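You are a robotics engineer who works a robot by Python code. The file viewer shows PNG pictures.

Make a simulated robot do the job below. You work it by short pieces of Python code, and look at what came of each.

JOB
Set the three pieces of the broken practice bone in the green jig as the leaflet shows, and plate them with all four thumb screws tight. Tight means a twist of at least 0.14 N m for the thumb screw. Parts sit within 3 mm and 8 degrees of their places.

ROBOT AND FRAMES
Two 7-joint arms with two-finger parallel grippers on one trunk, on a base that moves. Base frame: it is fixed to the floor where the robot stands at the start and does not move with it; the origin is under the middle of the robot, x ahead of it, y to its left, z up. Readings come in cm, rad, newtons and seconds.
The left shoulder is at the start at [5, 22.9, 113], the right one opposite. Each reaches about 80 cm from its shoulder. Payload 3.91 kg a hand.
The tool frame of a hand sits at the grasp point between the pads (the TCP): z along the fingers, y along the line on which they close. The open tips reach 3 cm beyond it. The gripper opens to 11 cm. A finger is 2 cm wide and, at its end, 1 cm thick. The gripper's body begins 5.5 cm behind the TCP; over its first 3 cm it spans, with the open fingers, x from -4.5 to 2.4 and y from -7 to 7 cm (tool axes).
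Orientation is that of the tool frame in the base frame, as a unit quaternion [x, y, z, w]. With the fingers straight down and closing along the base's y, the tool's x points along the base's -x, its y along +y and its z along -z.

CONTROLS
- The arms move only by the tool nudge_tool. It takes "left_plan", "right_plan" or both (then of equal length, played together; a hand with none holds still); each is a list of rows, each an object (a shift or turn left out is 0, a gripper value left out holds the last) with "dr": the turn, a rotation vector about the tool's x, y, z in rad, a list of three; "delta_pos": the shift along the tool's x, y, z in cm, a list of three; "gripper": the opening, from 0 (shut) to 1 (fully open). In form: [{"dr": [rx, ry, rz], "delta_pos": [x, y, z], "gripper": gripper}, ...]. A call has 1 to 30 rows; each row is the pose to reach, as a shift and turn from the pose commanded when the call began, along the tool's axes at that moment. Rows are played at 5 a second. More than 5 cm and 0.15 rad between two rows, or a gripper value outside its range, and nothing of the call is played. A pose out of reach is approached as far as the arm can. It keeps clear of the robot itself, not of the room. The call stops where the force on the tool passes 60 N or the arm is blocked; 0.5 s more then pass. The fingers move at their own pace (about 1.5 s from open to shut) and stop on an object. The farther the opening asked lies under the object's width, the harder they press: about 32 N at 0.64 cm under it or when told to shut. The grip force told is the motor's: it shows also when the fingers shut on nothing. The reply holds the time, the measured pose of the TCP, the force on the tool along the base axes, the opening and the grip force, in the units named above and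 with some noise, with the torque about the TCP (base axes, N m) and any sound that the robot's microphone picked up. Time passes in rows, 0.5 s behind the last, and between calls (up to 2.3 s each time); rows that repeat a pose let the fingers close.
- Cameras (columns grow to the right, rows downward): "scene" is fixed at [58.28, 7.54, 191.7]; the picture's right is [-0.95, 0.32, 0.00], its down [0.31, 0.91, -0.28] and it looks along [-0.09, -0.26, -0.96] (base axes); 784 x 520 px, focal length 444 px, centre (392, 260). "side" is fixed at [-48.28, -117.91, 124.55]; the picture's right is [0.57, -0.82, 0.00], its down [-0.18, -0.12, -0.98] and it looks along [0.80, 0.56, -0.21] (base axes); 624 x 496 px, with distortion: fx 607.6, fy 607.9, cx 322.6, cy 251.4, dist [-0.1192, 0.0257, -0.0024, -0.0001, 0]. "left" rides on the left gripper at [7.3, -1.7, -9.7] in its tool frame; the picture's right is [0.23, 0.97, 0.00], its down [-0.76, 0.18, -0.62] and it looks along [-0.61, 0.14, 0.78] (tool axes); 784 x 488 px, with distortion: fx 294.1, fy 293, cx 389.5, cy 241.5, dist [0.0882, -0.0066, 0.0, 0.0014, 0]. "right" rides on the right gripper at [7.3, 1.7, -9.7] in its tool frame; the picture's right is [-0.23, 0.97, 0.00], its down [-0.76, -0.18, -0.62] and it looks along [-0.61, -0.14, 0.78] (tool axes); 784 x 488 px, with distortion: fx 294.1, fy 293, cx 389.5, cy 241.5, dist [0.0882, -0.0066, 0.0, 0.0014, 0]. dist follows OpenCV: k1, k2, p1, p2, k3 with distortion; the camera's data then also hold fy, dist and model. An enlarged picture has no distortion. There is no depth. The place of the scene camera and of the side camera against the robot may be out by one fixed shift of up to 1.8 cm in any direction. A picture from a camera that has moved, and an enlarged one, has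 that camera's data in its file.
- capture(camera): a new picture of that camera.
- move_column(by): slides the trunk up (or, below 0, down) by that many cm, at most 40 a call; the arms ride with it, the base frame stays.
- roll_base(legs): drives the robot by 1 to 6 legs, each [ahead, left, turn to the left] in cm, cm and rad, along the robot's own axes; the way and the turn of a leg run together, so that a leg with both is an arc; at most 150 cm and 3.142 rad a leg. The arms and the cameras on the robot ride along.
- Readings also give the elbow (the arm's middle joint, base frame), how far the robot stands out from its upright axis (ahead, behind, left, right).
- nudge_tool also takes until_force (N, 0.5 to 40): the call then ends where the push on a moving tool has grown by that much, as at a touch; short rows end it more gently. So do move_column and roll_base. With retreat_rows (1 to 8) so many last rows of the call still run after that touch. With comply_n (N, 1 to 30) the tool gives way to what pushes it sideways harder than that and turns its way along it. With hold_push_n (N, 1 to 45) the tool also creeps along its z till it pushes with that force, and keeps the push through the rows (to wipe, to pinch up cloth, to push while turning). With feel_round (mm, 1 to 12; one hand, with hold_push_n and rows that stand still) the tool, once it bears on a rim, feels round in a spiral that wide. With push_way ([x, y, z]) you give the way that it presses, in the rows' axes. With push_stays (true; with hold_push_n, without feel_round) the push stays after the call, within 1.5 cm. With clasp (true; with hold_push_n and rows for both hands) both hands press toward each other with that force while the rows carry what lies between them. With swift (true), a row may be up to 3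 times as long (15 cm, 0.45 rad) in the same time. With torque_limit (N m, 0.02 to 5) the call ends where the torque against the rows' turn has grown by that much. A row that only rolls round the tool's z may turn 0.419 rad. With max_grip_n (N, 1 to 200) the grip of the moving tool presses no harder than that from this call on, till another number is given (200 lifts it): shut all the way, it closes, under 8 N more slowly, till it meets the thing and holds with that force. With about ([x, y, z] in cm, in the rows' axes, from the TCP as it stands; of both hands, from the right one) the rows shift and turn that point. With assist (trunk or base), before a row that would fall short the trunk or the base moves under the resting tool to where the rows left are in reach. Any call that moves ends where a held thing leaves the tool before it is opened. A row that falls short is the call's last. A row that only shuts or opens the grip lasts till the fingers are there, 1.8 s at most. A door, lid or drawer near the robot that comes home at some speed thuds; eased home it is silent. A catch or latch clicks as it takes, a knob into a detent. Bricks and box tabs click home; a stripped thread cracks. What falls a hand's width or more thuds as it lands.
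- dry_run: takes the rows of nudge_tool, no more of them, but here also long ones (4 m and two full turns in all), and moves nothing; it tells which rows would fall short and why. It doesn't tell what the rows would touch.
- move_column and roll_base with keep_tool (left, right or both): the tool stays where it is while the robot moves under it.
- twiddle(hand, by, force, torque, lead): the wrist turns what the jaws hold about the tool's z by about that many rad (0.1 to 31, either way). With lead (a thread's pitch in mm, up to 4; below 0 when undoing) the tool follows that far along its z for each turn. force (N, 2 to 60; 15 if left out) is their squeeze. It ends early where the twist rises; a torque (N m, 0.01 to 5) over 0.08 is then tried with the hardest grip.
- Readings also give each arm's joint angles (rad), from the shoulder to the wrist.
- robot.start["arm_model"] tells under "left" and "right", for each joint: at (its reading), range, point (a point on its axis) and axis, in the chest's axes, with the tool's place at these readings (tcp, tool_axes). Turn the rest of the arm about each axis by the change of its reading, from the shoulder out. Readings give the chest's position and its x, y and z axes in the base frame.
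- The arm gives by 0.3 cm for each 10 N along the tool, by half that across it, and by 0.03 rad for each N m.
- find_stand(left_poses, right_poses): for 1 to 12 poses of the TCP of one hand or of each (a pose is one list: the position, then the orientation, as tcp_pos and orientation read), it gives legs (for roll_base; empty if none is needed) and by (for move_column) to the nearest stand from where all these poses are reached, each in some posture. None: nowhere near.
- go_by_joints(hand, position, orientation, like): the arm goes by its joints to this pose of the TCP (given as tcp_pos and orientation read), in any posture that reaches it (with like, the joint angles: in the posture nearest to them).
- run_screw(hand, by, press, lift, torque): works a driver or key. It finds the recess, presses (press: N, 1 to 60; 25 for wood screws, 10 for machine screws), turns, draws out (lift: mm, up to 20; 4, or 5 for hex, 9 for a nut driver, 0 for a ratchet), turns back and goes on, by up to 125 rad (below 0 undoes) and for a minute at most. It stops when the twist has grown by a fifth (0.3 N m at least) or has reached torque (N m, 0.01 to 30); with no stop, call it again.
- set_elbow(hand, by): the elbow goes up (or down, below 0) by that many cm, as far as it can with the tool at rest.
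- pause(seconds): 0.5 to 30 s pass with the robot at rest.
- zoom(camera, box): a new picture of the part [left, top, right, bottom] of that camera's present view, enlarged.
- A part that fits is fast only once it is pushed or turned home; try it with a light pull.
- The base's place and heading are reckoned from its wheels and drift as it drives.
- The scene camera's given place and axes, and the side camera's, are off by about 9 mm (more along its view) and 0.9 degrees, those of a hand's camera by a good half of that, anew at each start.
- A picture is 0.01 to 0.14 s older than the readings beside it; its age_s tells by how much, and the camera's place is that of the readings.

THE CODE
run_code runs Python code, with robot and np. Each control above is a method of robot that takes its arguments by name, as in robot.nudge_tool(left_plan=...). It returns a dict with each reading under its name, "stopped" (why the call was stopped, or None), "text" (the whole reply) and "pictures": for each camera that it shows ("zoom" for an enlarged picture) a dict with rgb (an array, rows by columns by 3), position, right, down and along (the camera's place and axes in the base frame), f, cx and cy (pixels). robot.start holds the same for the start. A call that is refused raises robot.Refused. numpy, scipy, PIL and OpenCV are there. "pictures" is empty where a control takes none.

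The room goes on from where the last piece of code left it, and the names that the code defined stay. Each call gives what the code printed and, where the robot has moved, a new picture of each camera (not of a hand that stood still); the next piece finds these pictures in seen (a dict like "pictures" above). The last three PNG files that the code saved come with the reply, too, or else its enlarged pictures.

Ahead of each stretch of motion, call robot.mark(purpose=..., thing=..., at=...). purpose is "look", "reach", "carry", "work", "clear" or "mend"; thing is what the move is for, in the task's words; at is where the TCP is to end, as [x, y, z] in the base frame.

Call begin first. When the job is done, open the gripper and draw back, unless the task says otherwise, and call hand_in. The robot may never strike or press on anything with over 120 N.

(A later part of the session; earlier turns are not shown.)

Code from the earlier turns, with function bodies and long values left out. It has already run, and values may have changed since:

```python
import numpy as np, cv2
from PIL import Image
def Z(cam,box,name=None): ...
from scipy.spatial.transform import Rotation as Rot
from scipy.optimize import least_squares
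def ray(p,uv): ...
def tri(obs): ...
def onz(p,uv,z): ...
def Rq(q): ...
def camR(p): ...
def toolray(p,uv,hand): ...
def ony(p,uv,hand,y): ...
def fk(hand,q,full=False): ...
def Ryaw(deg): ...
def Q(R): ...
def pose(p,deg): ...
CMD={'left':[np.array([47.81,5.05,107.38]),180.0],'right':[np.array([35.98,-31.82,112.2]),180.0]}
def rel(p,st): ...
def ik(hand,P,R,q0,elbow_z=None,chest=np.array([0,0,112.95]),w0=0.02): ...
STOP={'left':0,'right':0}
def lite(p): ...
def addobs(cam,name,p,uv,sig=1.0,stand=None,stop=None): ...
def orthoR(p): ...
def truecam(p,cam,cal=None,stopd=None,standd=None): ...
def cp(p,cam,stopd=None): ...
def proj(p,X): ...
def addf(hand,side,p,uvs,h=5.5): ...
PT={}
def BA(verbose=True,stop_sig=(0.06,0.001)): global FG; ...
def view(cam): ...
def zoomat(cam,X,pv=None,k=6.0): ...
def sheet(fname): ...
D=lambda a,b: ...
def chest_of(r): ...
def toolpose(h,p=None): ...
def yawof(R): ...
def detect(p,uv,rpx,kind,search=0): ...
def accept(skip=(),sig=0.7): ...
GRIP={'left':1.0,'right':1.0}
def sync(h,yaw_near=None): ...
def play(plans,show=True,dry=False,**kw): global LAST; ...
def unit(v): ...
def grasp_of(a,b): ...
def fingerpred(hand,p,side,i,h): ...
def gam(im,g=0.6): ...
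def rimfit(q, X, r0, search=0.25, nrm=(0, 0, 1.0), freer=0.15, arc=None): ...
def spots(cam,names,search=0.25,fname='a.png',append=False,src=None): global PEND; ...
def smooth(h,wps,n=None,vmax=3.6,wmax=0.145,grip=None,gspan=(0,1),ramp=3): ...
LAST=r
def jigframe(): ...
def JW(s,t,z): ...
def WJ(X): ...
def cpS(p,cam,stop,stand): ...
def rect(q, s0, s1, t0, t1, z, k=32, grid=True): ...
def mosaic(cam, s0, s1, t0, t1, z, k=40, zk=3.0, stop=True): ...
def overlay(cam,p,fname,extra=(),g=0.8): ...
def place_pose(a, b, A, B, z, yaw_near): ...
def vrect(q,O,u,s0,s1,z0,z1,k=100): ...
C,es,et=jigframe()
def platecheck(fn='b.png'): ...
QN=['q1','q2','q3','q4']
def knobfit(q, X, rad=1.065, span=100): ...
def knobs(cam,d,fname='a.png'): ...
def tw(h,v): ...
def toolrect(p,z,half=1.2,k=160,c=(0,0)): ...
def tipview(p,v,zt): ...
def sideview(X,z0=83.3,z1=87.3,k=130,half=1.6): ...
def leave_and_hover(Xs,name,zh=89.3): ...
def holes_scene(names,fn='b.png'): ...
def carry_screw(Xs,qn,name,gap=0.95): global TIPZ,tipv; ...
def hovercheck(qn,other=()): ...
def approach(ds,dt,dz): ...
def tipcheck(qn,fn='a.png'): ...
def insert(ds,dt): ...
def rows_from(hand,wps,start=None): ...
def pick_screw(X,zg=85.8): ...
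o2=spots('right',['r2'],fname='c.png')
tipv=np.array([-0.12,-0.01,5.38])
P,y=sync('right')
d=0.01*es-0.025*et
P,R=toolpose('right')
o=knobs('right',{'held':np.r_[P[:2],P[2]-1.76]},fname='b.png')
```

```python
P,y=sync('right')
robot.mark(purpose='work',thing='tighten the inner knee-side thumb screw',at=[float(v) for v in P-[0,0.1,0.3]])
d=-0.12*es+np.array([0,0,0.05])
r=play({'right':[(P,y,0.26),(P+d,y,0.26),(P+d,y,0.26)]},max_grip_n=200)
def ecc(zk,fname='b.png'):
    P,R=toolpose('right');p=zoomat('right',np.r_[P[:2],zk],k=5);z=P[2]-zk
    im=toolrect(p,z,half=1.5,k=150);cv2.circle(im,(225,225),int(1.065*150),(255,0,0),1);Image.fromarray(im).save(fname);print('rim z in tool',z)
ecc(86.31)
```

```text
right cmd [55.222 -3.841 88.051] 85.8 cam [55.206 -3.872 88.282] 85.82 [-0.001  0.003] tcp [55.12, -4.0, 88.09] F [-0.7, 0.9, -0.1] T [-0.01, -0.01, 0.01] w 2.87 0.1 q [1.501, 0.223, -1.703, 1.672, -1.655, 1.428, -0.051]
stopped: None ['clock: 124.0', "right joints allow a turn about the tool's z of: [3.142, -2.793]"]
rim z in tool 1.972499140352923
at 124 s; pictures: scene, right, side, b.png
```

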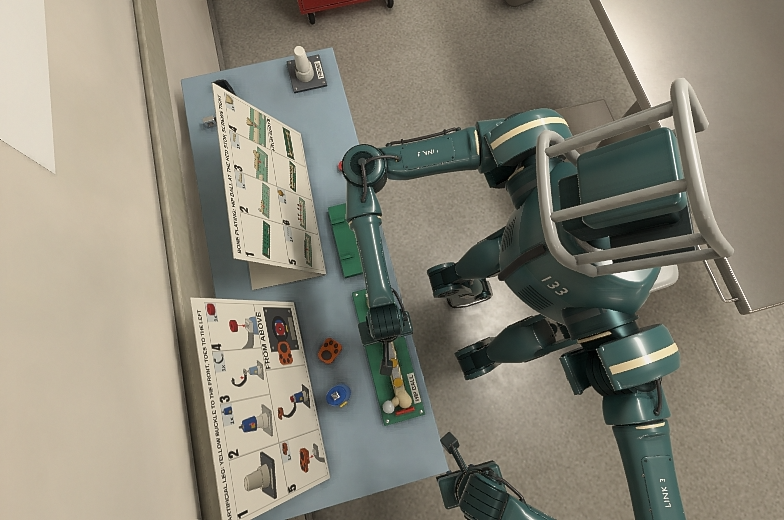

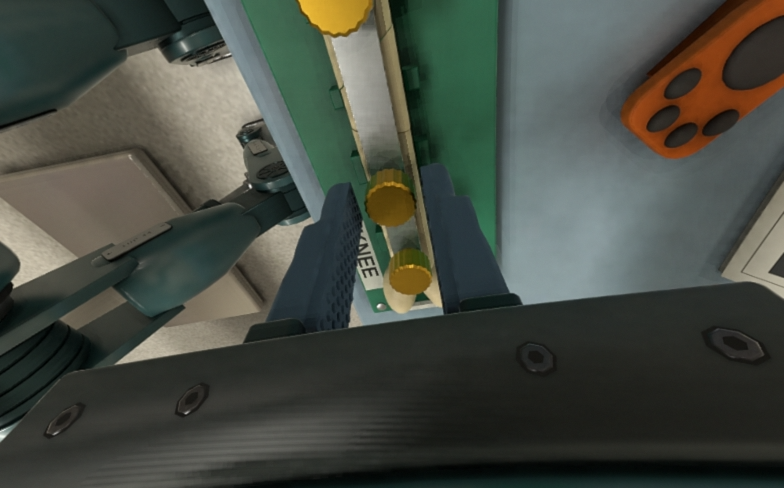

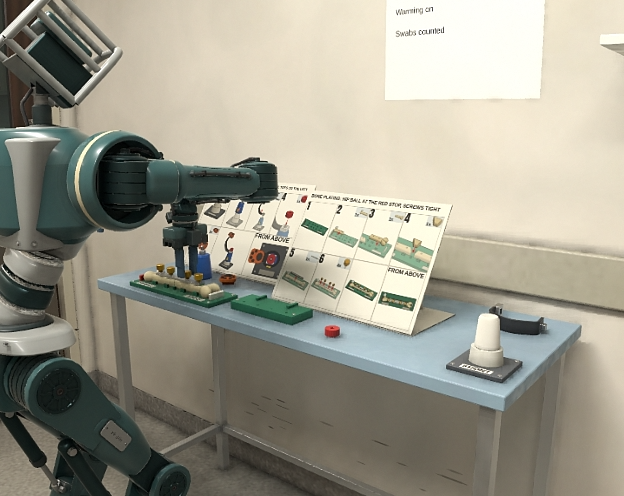

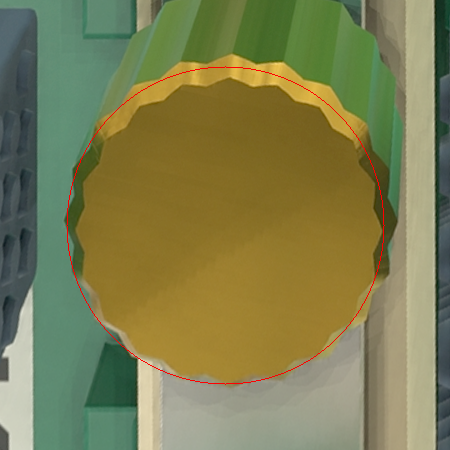

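```python
def knobfit(q,X,rad=1.065,span=100):
    k=150;g=np.arange(-1.7,1.7,1/k);A,B=np.meshgrid(g,g)
    vd=unit((X-q['position'])*[1,1,0]);uu=np.array([-vd[1],vd[0],0])
    P3=X+A.reshape(-1,1)*uu+B.reshape(-1,1)*vd
    uv=proj(q,P3).astype(np.float32).reshape(len(g),len(g),2);im=cv2.remap(q['rgb'],uv[...,0],uv[...,1],cv2.INTER_LINEAR)
    f=cv2.GaussianBlur(im.astype(np.float32),(0,0),1.5);c0=len(g)//2
    sat=(f[...,0]+f[...,1]-2*f[...,2])/(f[...,0]+f[...,1]+10);s0=np.median(sat[c0-60:c0+60,c0-60:c0+60])
    gold=(sat>0.5*(s0+0.3))&(f[...,0]>0.8*f[...,1])
    n,lab=cv2.connectedComponents(gold.astype(np.uint8));m=lab==lab[c0,c0]
    c=np.zeros(2)
    for it in range(3):
        pts_=[]
        for th in np.radians(np.linspace(90-span,90+span,90)):
            rr=np.arange(0.6,1.55,0.004);xy=c+np.outer(rr,[np.cos(th),np.sin(th)]);ij=np.clip(np.round((xy+1.7)*k).astype(int),0,len(g)-1)
            ins=m[ij[:,1],ij[:,0]]
            if ins.any() and not ins[-1]: pts_.append(xy[np.nonzero(ins)[0].max()])
        pts_=np.array(pts_)
        s_=least_squares(lambda x:np.r_[np.linalg.norm(pts_-x[:2],axis=1)-x[2],3*(x[2]-rad)],[*c,rad],loss='soft_l1',f_scale=0.03);c=s_.x[:2]
    vis=gam(im,0.7).copy();cv2.circle(vis,tuple(np.round((c+1.7)*k).astype(int).tolist()),int(s_.x[2]*k),(255,0,0),2)
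    return X+c[0]*uu+c[1]*vd,s_.x[2],cv2.resize(vis,(200,200),interpolation=cv2.INTER_AREA)
P,R=toolpose('right')
o=knobs('right',{'a':np.r_[PT['q3'][:2],86.31],'b':np.r_[PT['q4'][:2],86.31]})
sc=np.linalg.norm(o['a']-o['b'])/4.5;cam=cp(view('right'),'right')['position']
Xa=cam+(o['a']-cam)/sc;print(sc,R.T@(o['a']-P),R.T@(Xa-P))
```

```text
1.0129069531442871 [0.018 0.051 1.973] [0.099 0.069 1.838]
at 124 s; pictures: a.png
```

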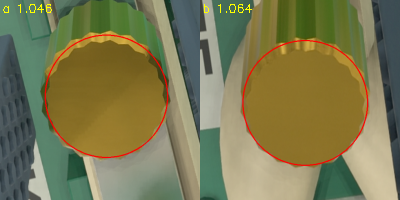

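```python
def tw_call(**kw):
    global LAST
    r=robot.twiddle(hand='right',**kw);LAST=r;STOP['right']+=1
    print([l for l in r['text'].split('\n') if not l.startswith(('left_','trunk travel','robot x','stands out','chest'))])
    P,R=toolpose('right');print('cam',P,yawof(R),R[:,2]);return r
def gapview(fname='a.png'):
    ims=[]
    for n in QN:
        im,uu,vd=sideview(PT[n],z0=83.6,z1=87.0,k=110,half=1.3);ims.append(im)
    Image.fromarray(gam(np.hstack(ims),0.8)).save(fname)
gapview('b.png')
r=tw_call(by=6.28,force=15,torque=0.2,lead=0.8)
gapview('a.png')
```

```text
['clock: 147.9', 'right_tcp_pos: [55.19, -3.92, 87.97]', 'right_orientation: [0.73, 0.683, -0.003, -0.002]', 'right_wrist_force: [-0.6, -0.3, 1.8]', 'right_mean force: [0.08, 0.03, -0.05]', 'right_torque: [-0.03, 0.0, -0.01]', 'right_width: 3.29', 'right_gripper_force: 0.1', 'right_joint angles: [1.457, 0.22, -1.658, 1.653, -1.682, 1.471, -0.073]', 'right_elbow: [49.54, -33.12, 110.14]', 'fingers rolled: 6.283', 'strokes: 4']
cam [55.373 -3.698 88.049] 86.31564570928003 [-0.008 -0.    -1.   ]
at 148 s; pictures: scene, right, side, b.png, a.png
```

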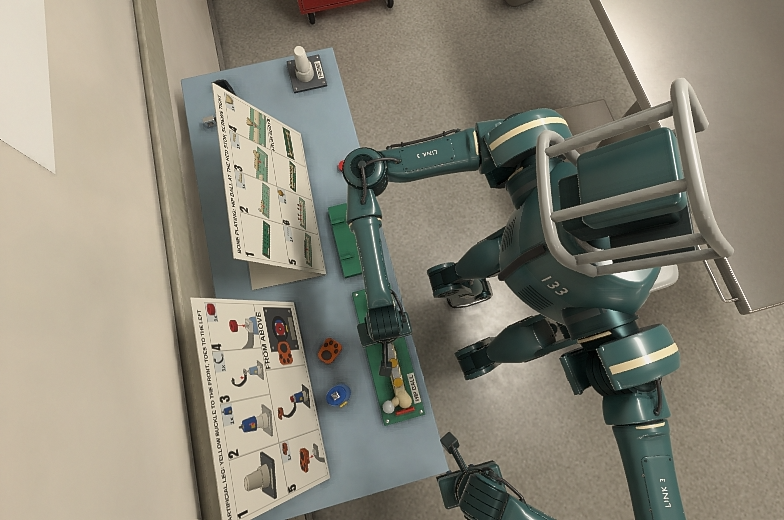

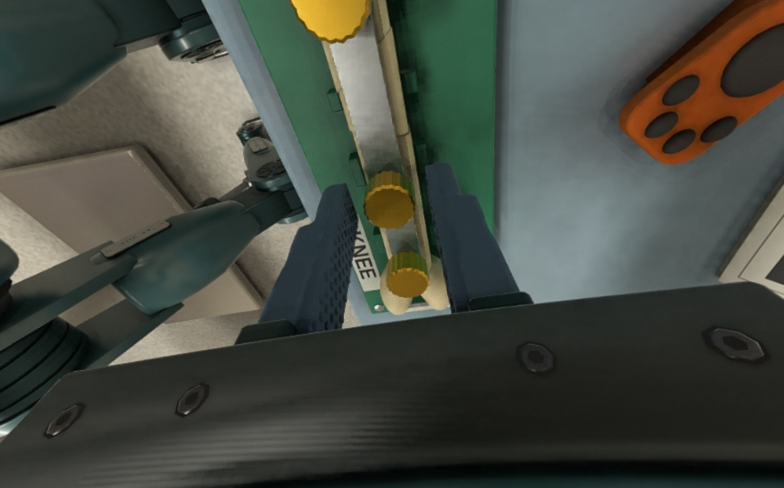

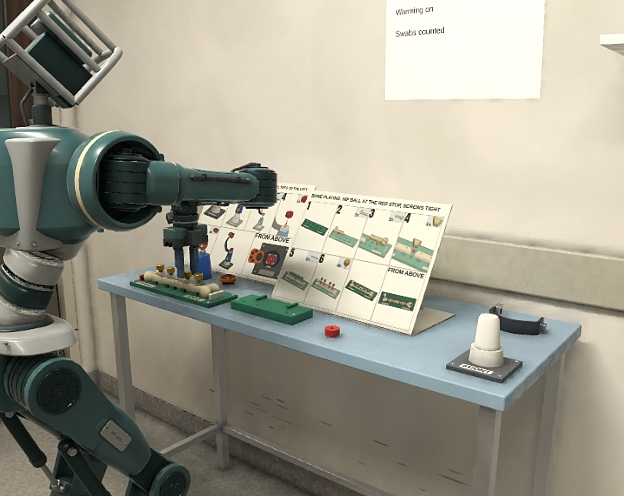

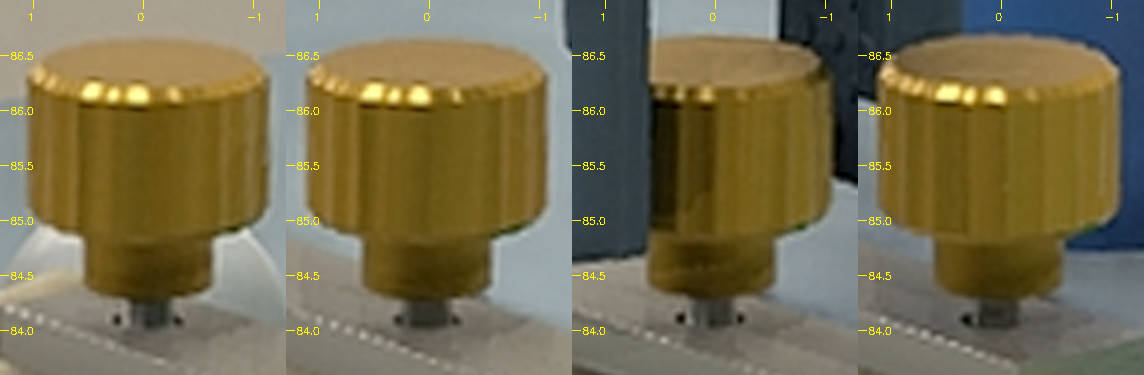

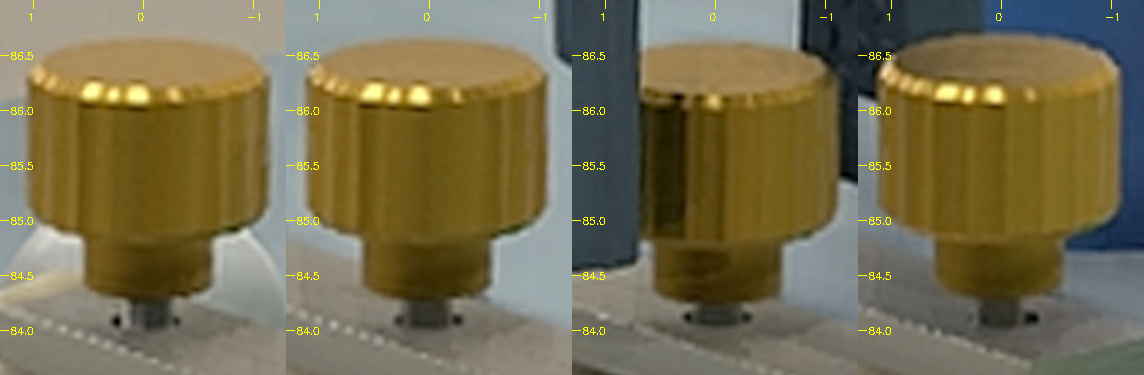

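```python
r=tw_call(by=26,force=15,torque=0.2,lead=0.8)
gapview('a.png')
```

```text
['clock: 218.5', 'right_tcp_pos: [55.4, -3.88, 87.86]', 'right_orientation: [0.883, 0.47, -0.005, -0.005]', 'right_wrist_force: [0.2, 0.3, 0.8]', 'right_mean force: [0.16, 0.1, 0.25]', 'right_torque: [-0.04, -0.05, 0.0]', 'right_width: 3.33', 'right_gripper_force: 0.0', 'right_joint angles: [1.384, 0.222, -1.578, 1.646, -1.742, 1.536, 0.436]', 'right_elbow: [49.07, -32.9, 108.59]', 'fingers rolled: 19.199', 'strokes: 9', 'stopped: the twist at the wrist rose to the torque asked for']
cam [55.347 -3.742 87.861] 56.024676283053445 [-0.016  0.003 -1.   ]
at 219 s; pictures: scene, right, side, a.png
```

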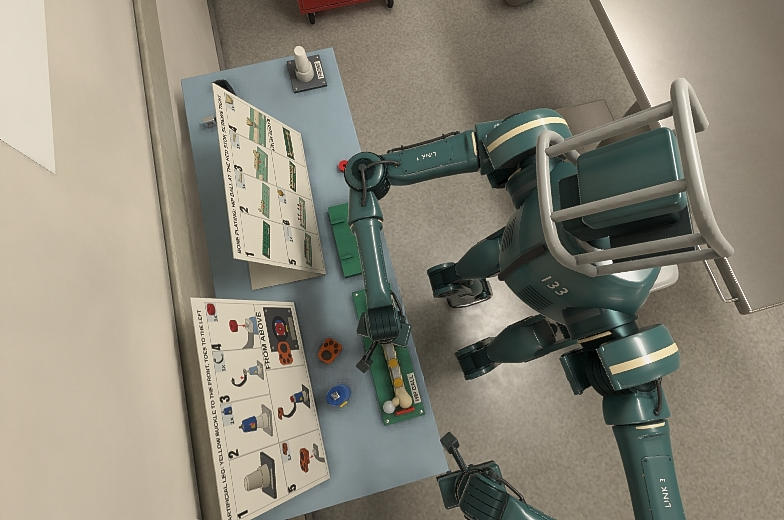

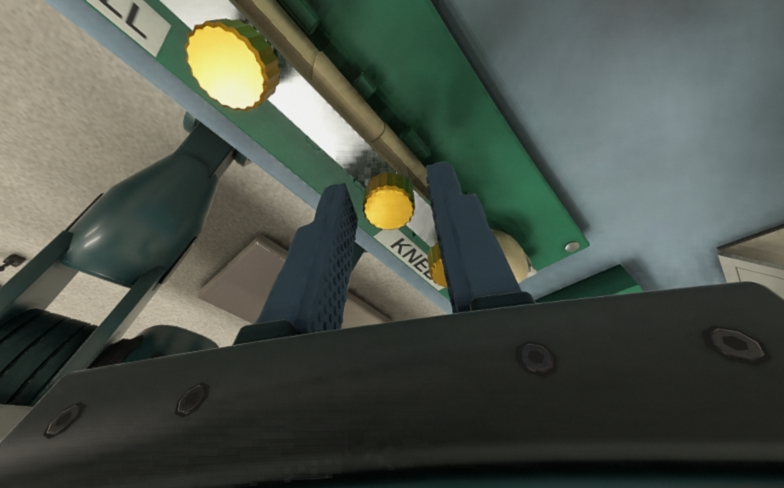

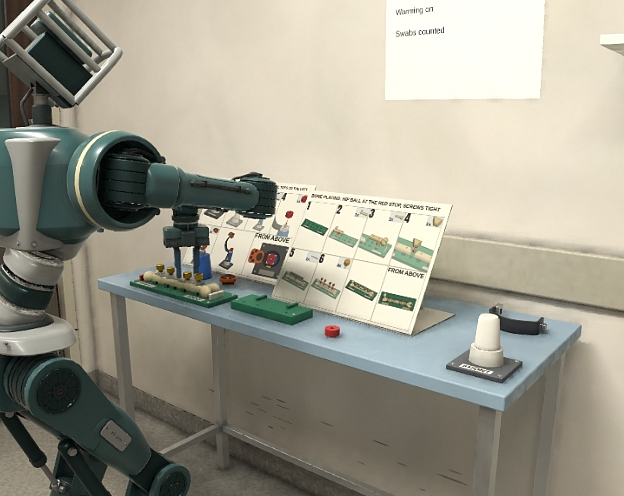

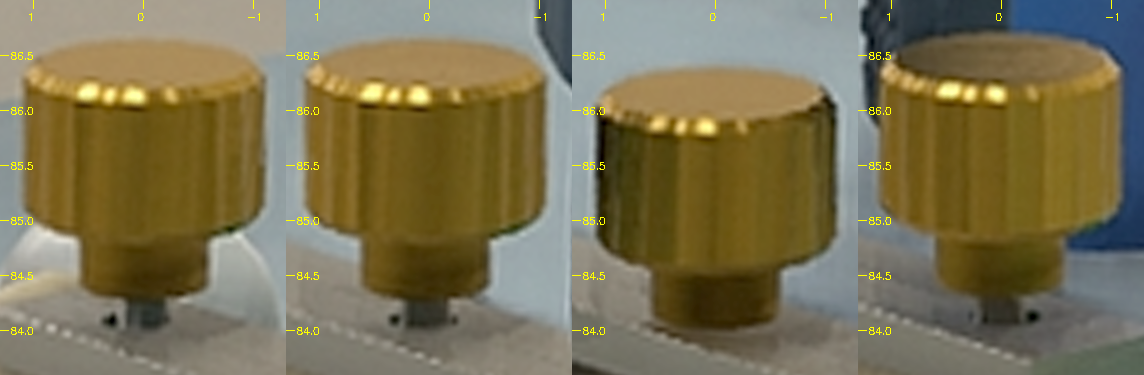

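```python
R0FULL={'left':None,'right':None}
def rows_from(hand,wps,start=None):
    P0,y0=start if start is not None else CMD[hand]
    R0=Ryaw(y0) if R0FULL[hand] is None else R0FULL[hand];rows=[];n=len(wps)
    E=Rot.from_matrix(R0@Ryaw(y0).T).as_rotvec()
    for i,w in enumerate(wps):
        p,y=np.array(w[0],float),w[1];dr=np.array([0.,0.,-np.radians(y-y0)])
        if R0FULL[hand] is not None:
            u=np.clip((i+1)/(n*0.6),0,1);dr=Rot.from_matrix(R0.T@Rot.from_rotvec(E*(1-u)).as_matrix()@Ryaw(y)).as_rotvec()
        row={'delta_pos':[float(v) for v in R0.T@(p-P0)],'dr':[float(v) for v in dr]}
        if len(w)>2 and w[2] is not None: row['gripper']=float(w[2])
        rows.append(row)
    return rows
def hop(qfrom,qto,name,nb):
    P,R=toolpose('right');Rr=Rq(LAST['right_orientation']);R=Rot.from_matrix([R,Rr]).mean().as_matrix();y=yawof(R)
    P=0.5*(P+np.array(LAST['right_tcp_pos'])+[0.04,0.1,0.05])
    CMD['right']=[P,y];R0FULL['right']=R;GRIP['right']=0.30
    T=np.r_[PT[qto][:2],89.9]
    pr_=smooth('right',[(P+[0,0,2.2],y),(np.r_[(P[:2]+T[:2])/2,91.2],(y+86.1)/2),(T+[0,0,0.7],86.1),(T,86.1)],vmax=1.8,ramp=2)
    robot.mark(purpose='reach',thing=name,at=[float(T[0]),float(T[1]),88.15])
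    try: r=play({'right':pr_})
    finally: R0FULL['right']=None
    return centre(qto,nb)
ZK={n:86.31 for n in QN};ZK['q3']=86.01
def centre(qto,nb):
    P,R=toolpose('right');cam=cp(view('right'),'right')['position']
    o=knobs('right',{qto:np.r_[PT[qto][:2],ZK[qto]],nb:np.r_[PT[nb][:2],ZK[nb]]})
    L=np.linalg.norm((PT[qto]-PT[nb])[:2]);best=None
    for dz in np.arange(-0.5,0.5,0.005):
        X={n:cam+(o[n]-cam)*(o[n][2]+dz-cam[2])/(o[n][2]-cam[2]) for n in o};e=abs(np.linalg.norm((X[qto]-X[nb])[:2])-L)
        if best is None or e<best[0]: best=(e,dz,X[qto])
    print('plain',WJ(o[qto])-WJ(P),'scaled dz',best[1],WJ(best[2])-WJ(P),'tcp z diff',P[2]-LAST['right_tcp_pos'][2])
    return P,o[qto],best[2]
PT['q4']=PT['q3']+4.5*unit(PT['q4']-PT['q3']);PT['q2']=PT['q3']+6.8*unit(PT['q2']-PT['q3']);PT['q1']=PT['q2']+4.5*unit(PT['q2']-PT['q3'])
P,Xa,Xb=hop('q3','q4','outer knee-side thumb screw','q3')
```

```text
right cmd [54.849 -8.371 89.9  ] 86.1 cam [54.918 -8.465 89.979] 86.09 [-0.001  0.   ] tcp [54.91, -8.35, 89.72] F [-0.6, 0.4, 0.7] T [0.01, 0.01, 0.01] w 3.33 0.1 q [1.429, 0.372, -1.571, 1.794, -1.709, 1.548, -0.091]
stopped: None ['clock: 220.6', "right joints allow a turn about the tool's z of: [3.142, -2.793]"]
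plain [ 0.043  0.076 -3.669] scaled dz 0.12000000000000055 [ 0.105  0.09  -3.549] tcp z diff 0.25945986462662063
at 221 s; pictures: scene, right, side, a.png
```

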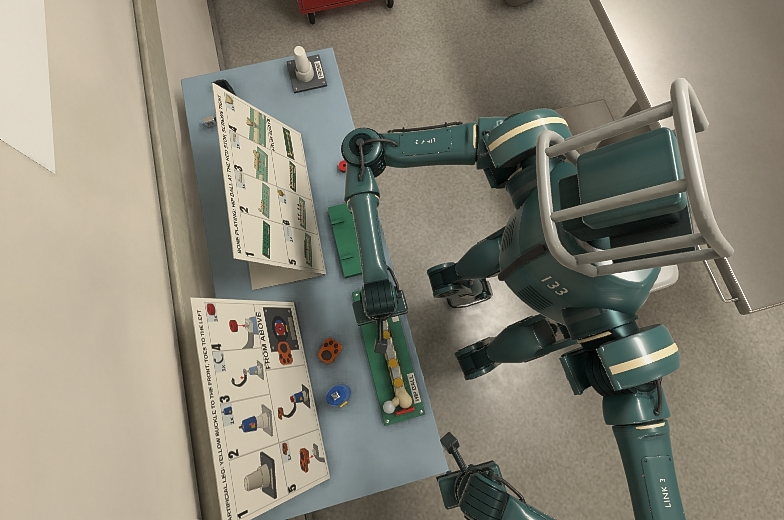

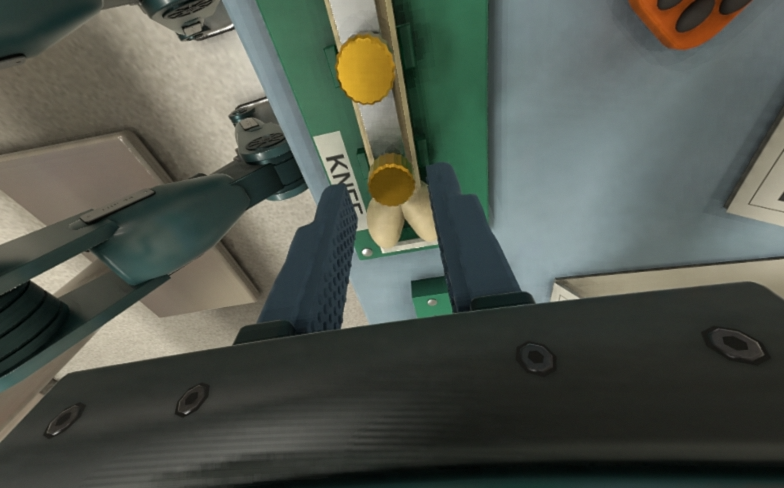

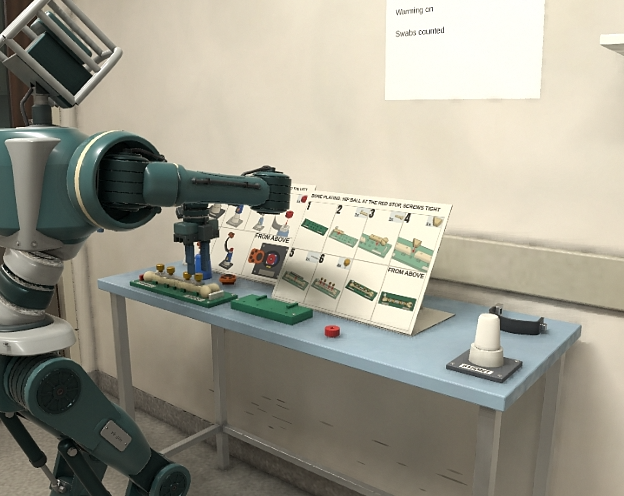

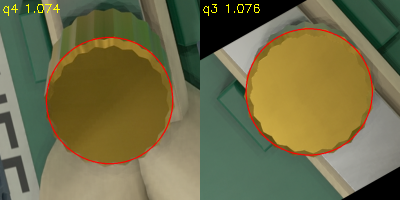

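```python
def down_on(P,X,zrim=1.88):
    _,y=sync('right');G=np.r_[X[:2],X[2]+zrim];d=G-P
    return play({'right':[(P+d*[0.7,0.7,0.3],y,0.29),(P+d*[1,1,0.75],y,0.28),(G,y,0.27)]})
r=down_on(P,Xb)
P,Xa,Xb=centre('q4','q3')
if np.linalg.norm((Xb-P)[:2])<0.17:
    robot.mark(purpose='work',thing='tighten the outer knee-side thumb screw',at=[float(v) for v in P-[0,0,0.3]])
    r=tw_call(by=31,force=15,torque=0.2,lead=0.8)
    gapview('b.png')
```

```text
right cmd [55.015 -8.366 88.31 ] 86.09 cam [54.978 -8.344 88.097] 86.25 [-0.002  0.001] tcp [54.88, -8.28, 88.08] F [-0.1, -0.4, 0.3] T [0.0, 0.0, -0.01] w 2.95 0.0 q [1.401, 0.368, -1.593, 1.78, -1.74, 1.522, -0.096]
stopped: None ['clock: 221.6', "right joints allow a turn about the tool's z of: [3.316, -2.793]"]
plain [ 0.044  0.101 -1.787] scaled dz 0.015000000000000457 [ 0.053  0.103 -1.772] tcp z diff 0.01694483724526208
['clock: 288.5', 'right_tcp_pos: [54.96, -8.49, 87.79]', 'right_orientation: [0.738, -0.675, 0.0, 0.001]', 'right_wrist_force: [0.3, 0.7, -0.4]', 'right_mean force: [-0.08, 0.06, -0.11]', 'right_torque: [-0.02, 0.02, -0.01]', 'right_width: 3.29', 'right_gripper_force: 0.0', 'right_joint angles: [1.129, 0.332, -1.288, 1.777, -1.96, 1.773, 2.815]', 'right_elbow: [46.32, -36.56, 101.61]', 'fingers rolled: 21.817', 'strokes: 8']
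cam [54.901 -8.207 87.936] -84.81493796336606 [-0.    -0.003 -1.   ]
at 289 s; pictures: scene, right, side, a.png, b.png
```

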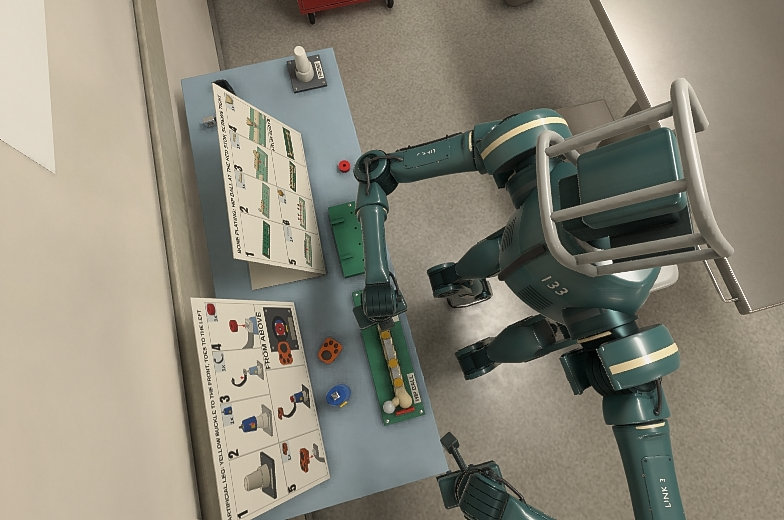

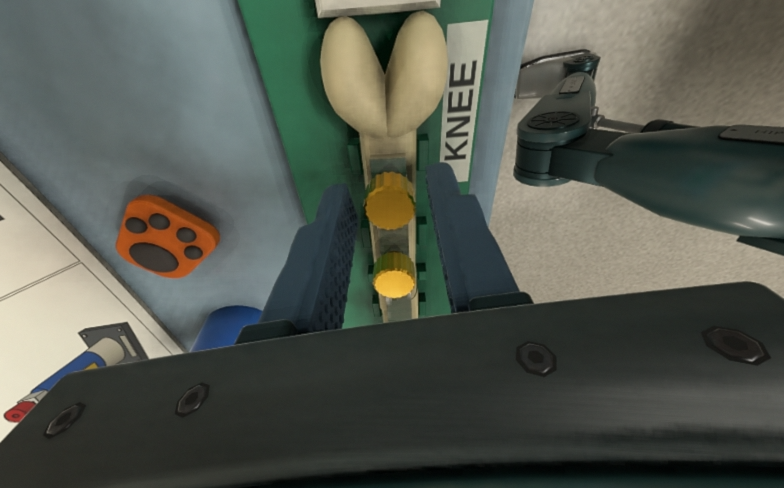

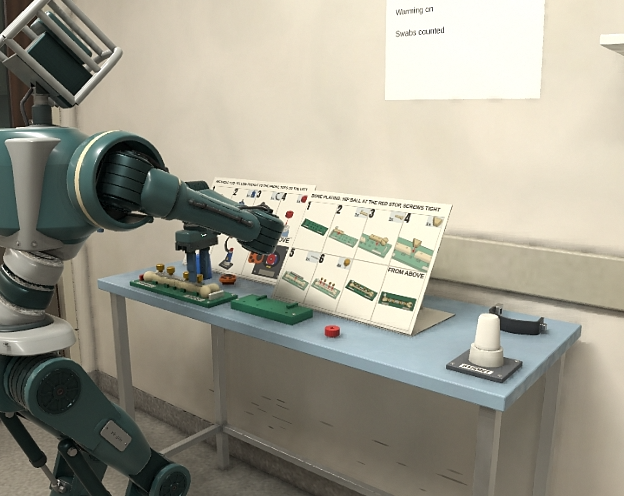

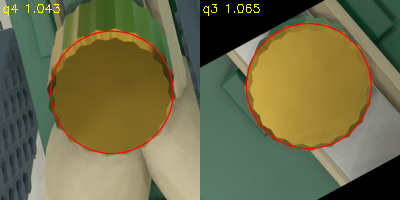

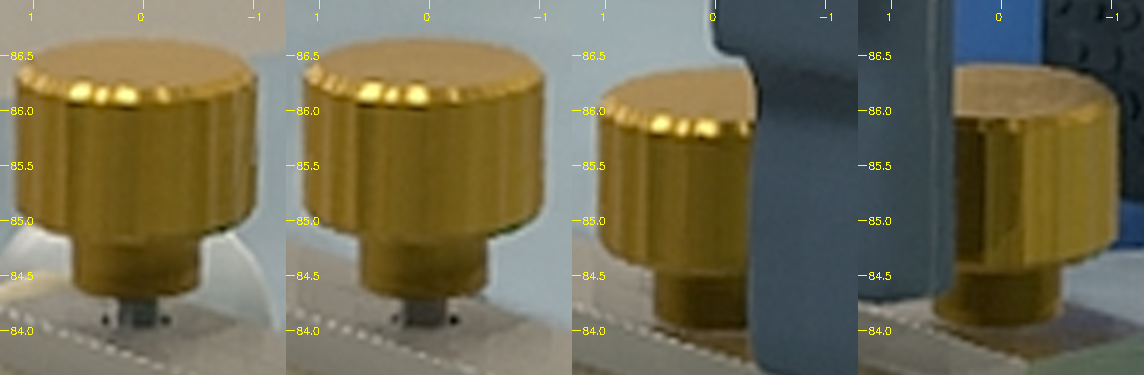

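```python
r=tw_call(by=8,force=15,torque=0.2,lead=0.8)
gapview('b.png')
```

```text
['clock: 319.0', 'right_tcp_pos: [54.82, -8.28, 87.83]', 'right_orientation: [0.885, 0.465, 0.003, -0.001]', 'right_wrist_force: [-0.5, -0.6, -0.1]', 'right_mean force: [-0.11, 0.02, 0.1]', 'right_torque: [0.01, -0.02, 0.02]', 'right_width: 3.35', 'right_gripper_force: 0.1', 'right_joint angles: [1.304, 0.368, -1.492, 1.784, -1.82, 1.599, 0.421]', 'right_elbow: [47.37, -37.46, 106.09]', 'fingers rolled: 3.665', 'strokes: 4', 'stopped: the twist at the wrist rose to the torque asked for']
cam [54.993 -8.266 87.858] 55.658589498281025 [ 0.004  0.004 -1.   ]
at 319 s; pictures: scene, right, side, b.png
```

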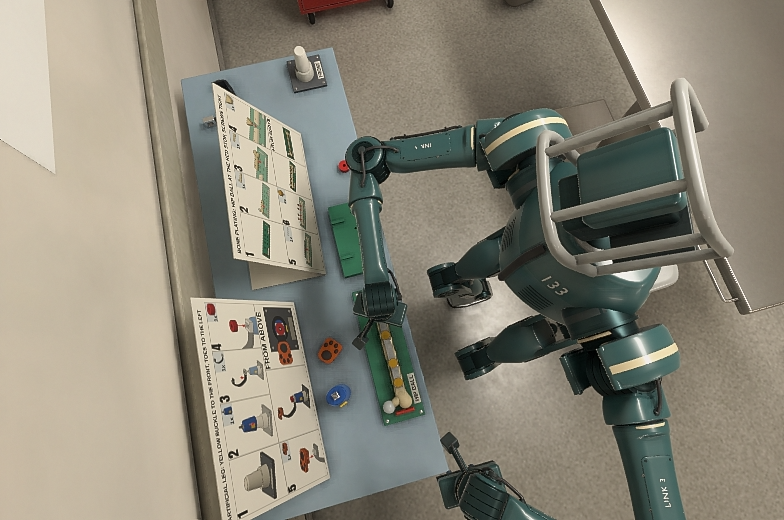

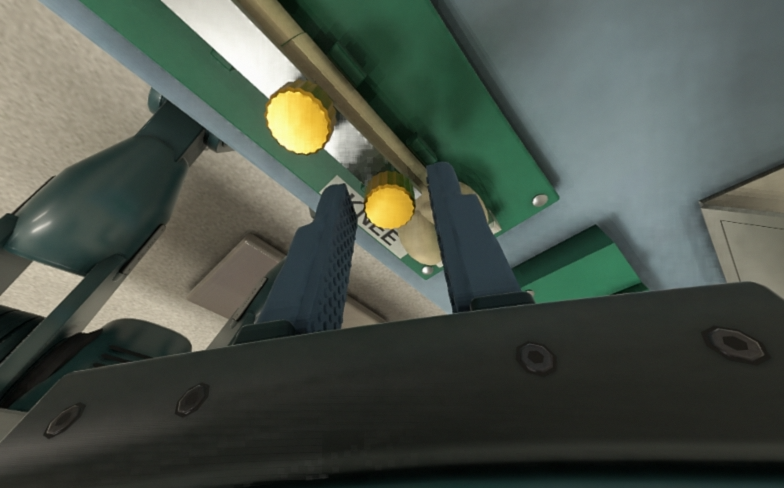

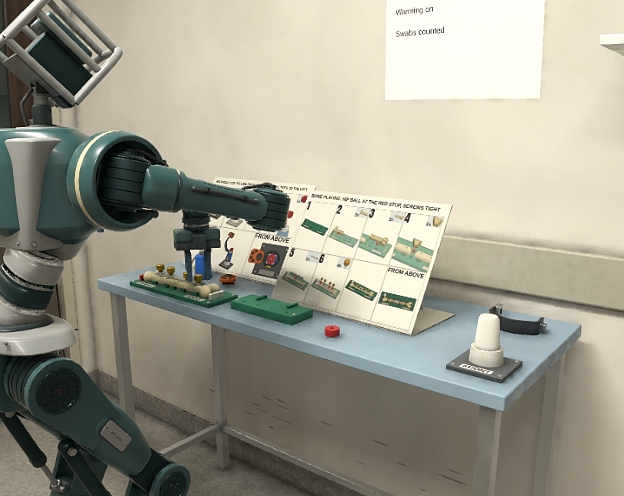

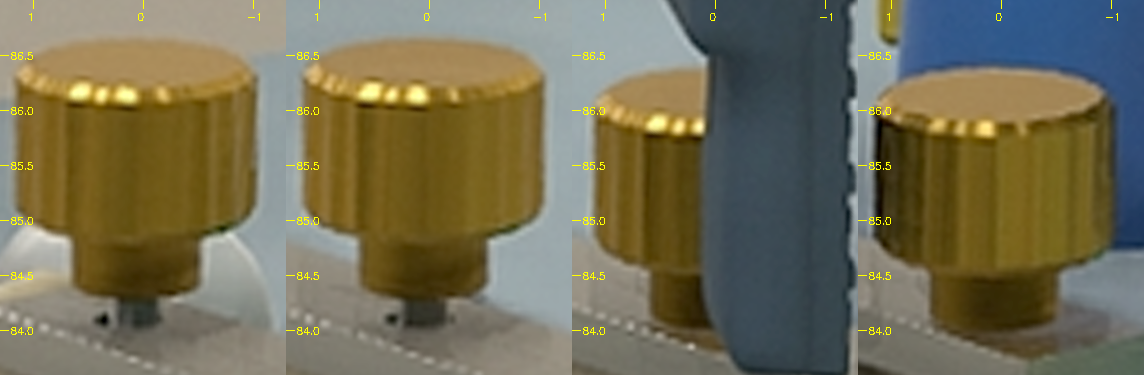

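```python
ZK['q4']=86.01
P,Xa,Xb=hop('q4','q2','inner hip-side thumb screw','q1')
```

```text
right cmd [55.632  2.902 89.9  ] 86.1 cam [55.491  2.868 89.874] 86.14 [-0.003 -0.002] tcp [55.52, 2.66, 89.81] F [0.2, 0.2, -0.2] T [-0.02, 0.03, 0.01] w 3.35 0.0 q [1.381, 0.009, -1.513, 1.463, -1.765, 1.607, -0.07]
stopped: None ['clock: 321.5', "right joints allow a turn about the tool's z of: [3.142, -2.793]"]
plain [ 0.091  0.155 -3.564] scaled dz 0.035000000000000475 [ 0.109  0.159 -3.529] tcp z diff 0.06388811154073437
at 321 s; pictures: scene, right, side, a.png
```

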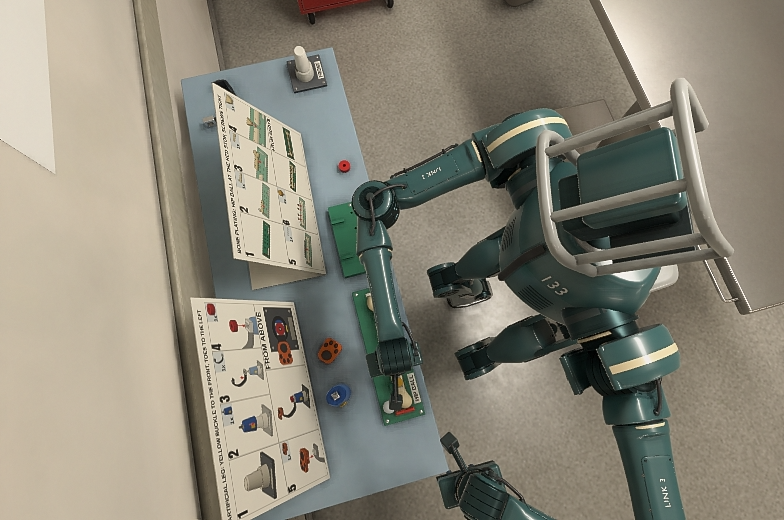

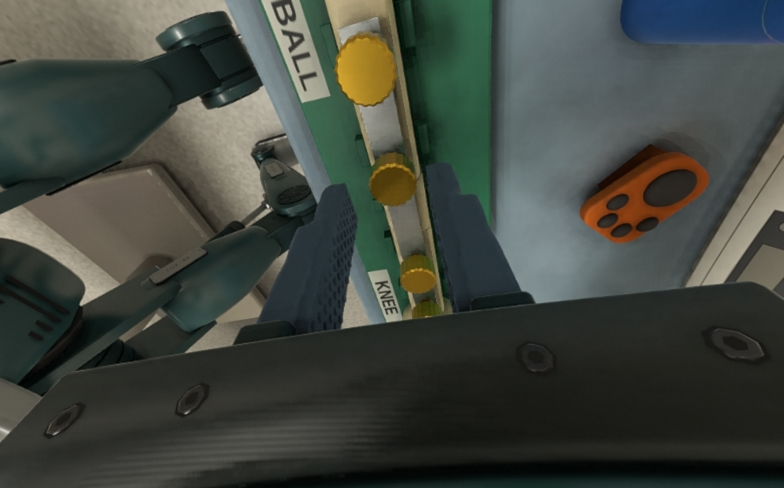

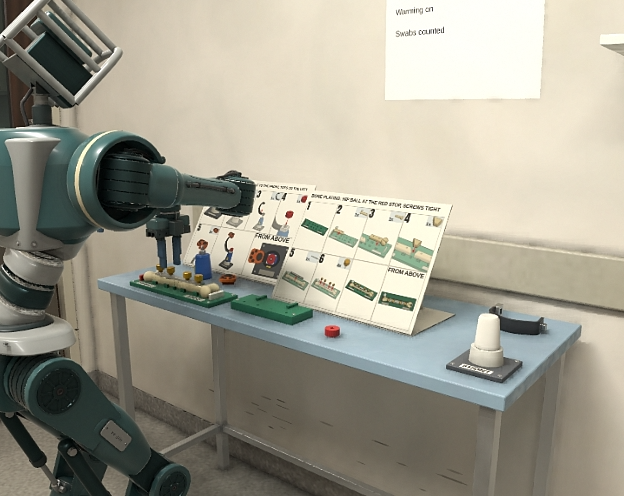

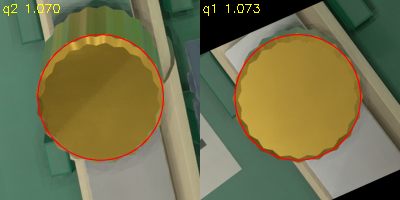

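```python
r=down_on(P,Xb)
P,Xa,Xb=centre('q2','q1')
def run_down():
    tot=0
    for k in range(3):
        r=tw_call(by=float(min(31,max(6,30-tot))),force=15,torque=0.2,lead=0.8)
        tot+=float([l for l in r['text'].split('\n') if l.startswith('fingers rolled')][0].split(':')[1])
        if r['stopped'] or 'stopped' in r['text'] or tot>27: break
    print('total',tot)
if np.linalg.norm((Xb-P)[:2])<0.17:
    robot.mark(purpose='work',thing='tighten the inner hip-side thumb screw',at=[float(v) for v in P-[0,0,0.3]])
    run_down()
    gapview('b.png')
```

```text
right cmd [55.657  2.966 88.225] 86.14 cam [55.779  2.886 88.246] 86.15 [-0.004 -0.003] tcp [55.68, 2.88, 88.11] F [0.2, -1.2, 0.1] T [-0.03, -0.01, 0.0] w 3.0 0.1 q [1.356, 0.005, -1.534, 1.442, -1.785, 1.58, -0.082]
stopped: None ['clock: 322.4', "right joints allow a turn about the tool's z of: [3.316, -2.793]"]
plain [-0.005 -0.049 -1.936] scaled dz 0.12000000000000055 [ 0.068 -0.031 -1.816] tcp z diff 0.135809666603663
['clock: 388.9', 'right_tcp_pos: [55.6, 2.9, 87.78]', 'right_orientation: [0.739, -0.674, 0.008, 0.0]', 'right_wrist_force: [-0.5, 0.5, -0.6]', 'right_mean force: [-0.14, 0.14, -0.31]', 'right_torque: [-0.03, -0.04, 0.0]', 'right_width: 3.3', 'right_gripper_force: 0.0', 'right_joint angles: [1.332, -0.002, -1.518, 1.442, -1.826, 1.599, 2.904]', 'right_elbow: [49.29, -26.24, 106.47]', 'fingers rolled: 21.817', 'strokes: 8']
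cam [55.654  2.988 87.859] -84.81481029851952 [ 0.009 -0.011 -1.   ]
['clock: 420.6', 'right_tcp_pos: [55.74, 2.94, 87.59]', 'right_orientation: [0.899, 0.437, -0.002, 0.003]', 'right_wrist_force: [0.5, 0.6, -0.1]', 'right_mean force: [-0.07, -0.1, -0.02]', 'right_torque: [0.01, -0.01, 0.0]', 'right_width: 3.37', 'right_gripper_force: 0.1', 'right_joint angles: [1.442, -0.002, -1.648, 1.438, -1.691, 1.485, 0.536]', 'right_elbow: [49.87, -26.44, 109.57]', 'fingers rolled: 3.857', 'strokes: 4', 'stopped: the twist at the wrist rose to the torque asked for']
cam [55.629  2.994 87.853] 51.88322226237803 [ 0.    -0.007 -1.   ]
total 25.674
at 421 s; pictures: scene, right, side, a.png, b.png
```

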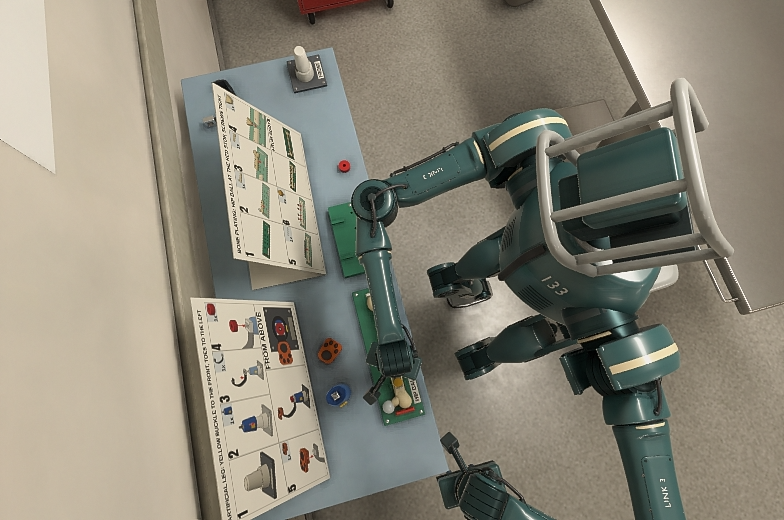

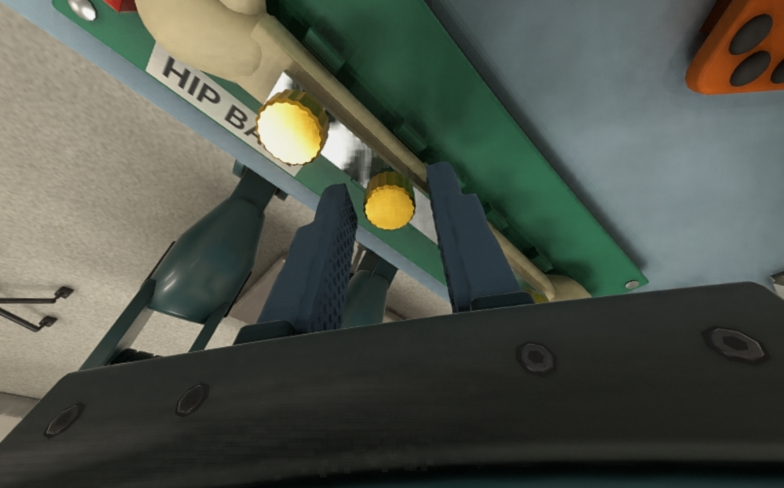

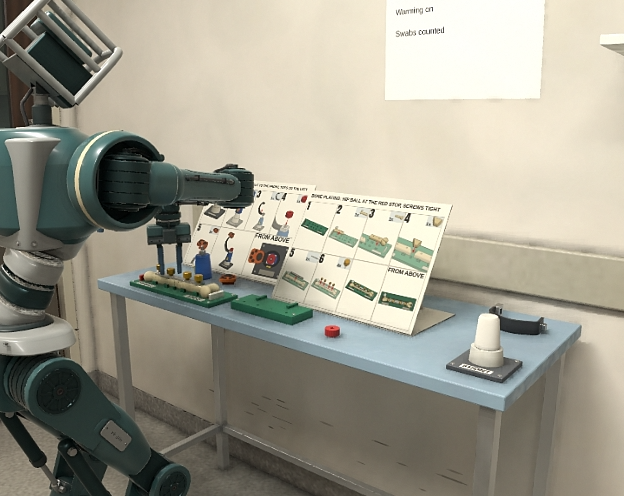

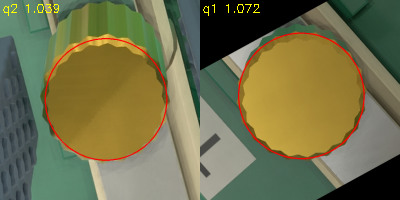

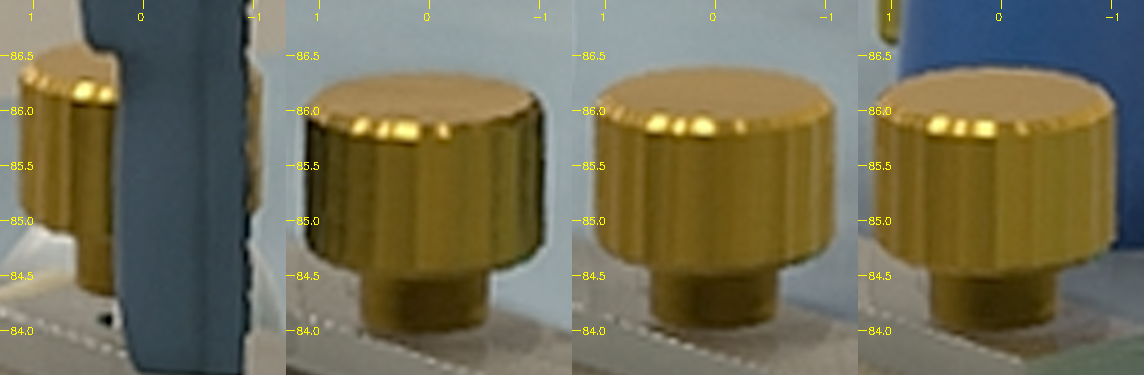

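```python
ZK['q2']=86.01
P,Xa,Xb=hop('q2','q1','outer hip-side thumb screw','q2')
```

```text
right cmd [55.96  7.39 89.9 ] 86.1 cam [55.893  7.42  89.995] 86.1 [ 0.004 -0.003] tcp [56.0, 7.26, 89.88] F [-0.3, -0.5, 0.3] T [-0.02, 0.01, 0.01] w 3.37 0.1 q [1.482, -0.143, -1.628, 1.279, -1.648, 1.504, -0.086]
stopped: None ['clock: 422.7', "right joints allow a turn about the tool's z of: [3.142, -2.793]"]
plain [ 0.081  0.029 -3.685] scaled dz 0.09000000000000052 [ 0.127  0.04  -3.595] tcp z diff 0.11530575309240021
at 423 s; pictures: scene, right, side, a.png
```

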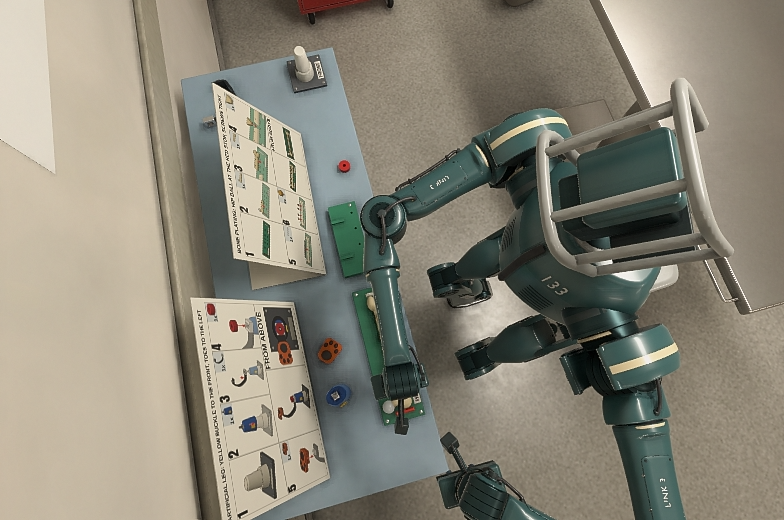

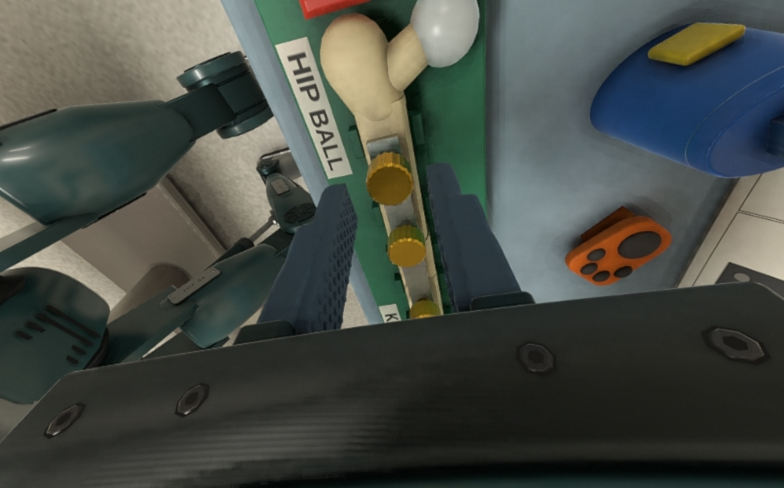

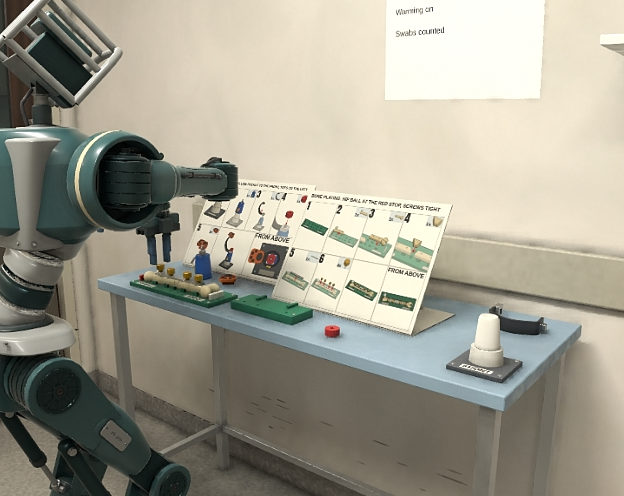

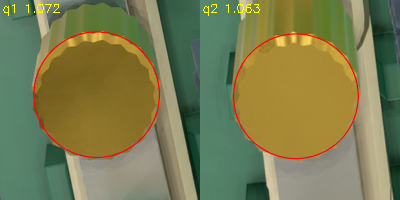

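```python
r=down_on(P,Xb)
P,Xa,Xb=centre('q1','q2')
if np.linalg.norm((Xb-P)[:2])<0.17:
    robot.mark(purpose='work',thing='tighten the outer hip-side thumb screw',at=[float(v) for v in P-[0,0,0.3]])
    run_down()
    gapview('b.png')
```

```text
right cmd [55.942  7.545 88.28 ] 86.1 cam [55.979  7.428 88.145] 86.18 [ 0.003 -0.003] tcp [56.0, 7.43, 87.99] F [0.2, 0.6, 0.5] T [0.0, -0.01, 0.01] w 2.99 0.1 q [1.452, -0.15, -1.653, 1.264, -1.667, 1.478, -0.091]
stopped: None ['clock: 423.7', "right joints allow a turn about the tool's z of: [3.142, -2.793]"]
plain [ 0.025  0.038 -1.835] scaled dz -0.054999999999999605 [-0.008  0.03  -1.89 ] tcp z diff 0.15542452590428013
['clock: 489.5', 'right_tcp_pos: [56.07, 7.43, 87.78]', 'right_orientation: [0.8, -0.6, 0.003, 0.009]', 'right_wrist_force: [0.0, -0.3, -0.5]', 'right_mean force: [0.07, -0.08, 0.02]', 'right_torque: [-0.01, 0.0, -0.04]', 'right_width: 3.29', 'right_gripper_force: 0.1', 'right_joint angles: [1.466, -0.164, -1.677, 1.234, -1.635, 1.47, 2.686]', 'right_elbow: [49.04, -21.3, 110.39]', 'fingers rolled: 21.642', 'strokes: 8']
cam [56.019  7.603 87.981] -73.80928363686489 [-0.008 -0.017 -1.   ]
['clock: 520.4', 'right_tcp_pos: [55.93, 7.47, 87.61]', 'right_orientation: [0.915, 0.404, -0.003, 0.003]', 'right_wrist_force: [-0.2, -0.5, 0.1]', 'right_mean force: [-0.13, 0.03, 0.02]', 'right_torque: [-0.01, 0.0, 0.0]', 'right_width: 3.33', 'right_gripper_force: 0.1', 'right_joint angles: [1.491, -0.166, -1.714, 1.241, -1.6, 1.435, 0.571]', 'right_elbow: [49.1, -21.33, 110.91]', 'fingers rolled: 4.119', 'strokes: 4', 'stopped: the twist at the wrist rose to the torque asked for']
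cam [56.14   7.521 87.666] 47.76366053033234 [-0.005 -0.011 -1.   ]
total 25.761
at 520 s; pictures: scene, right, side, a.png, b.png
```

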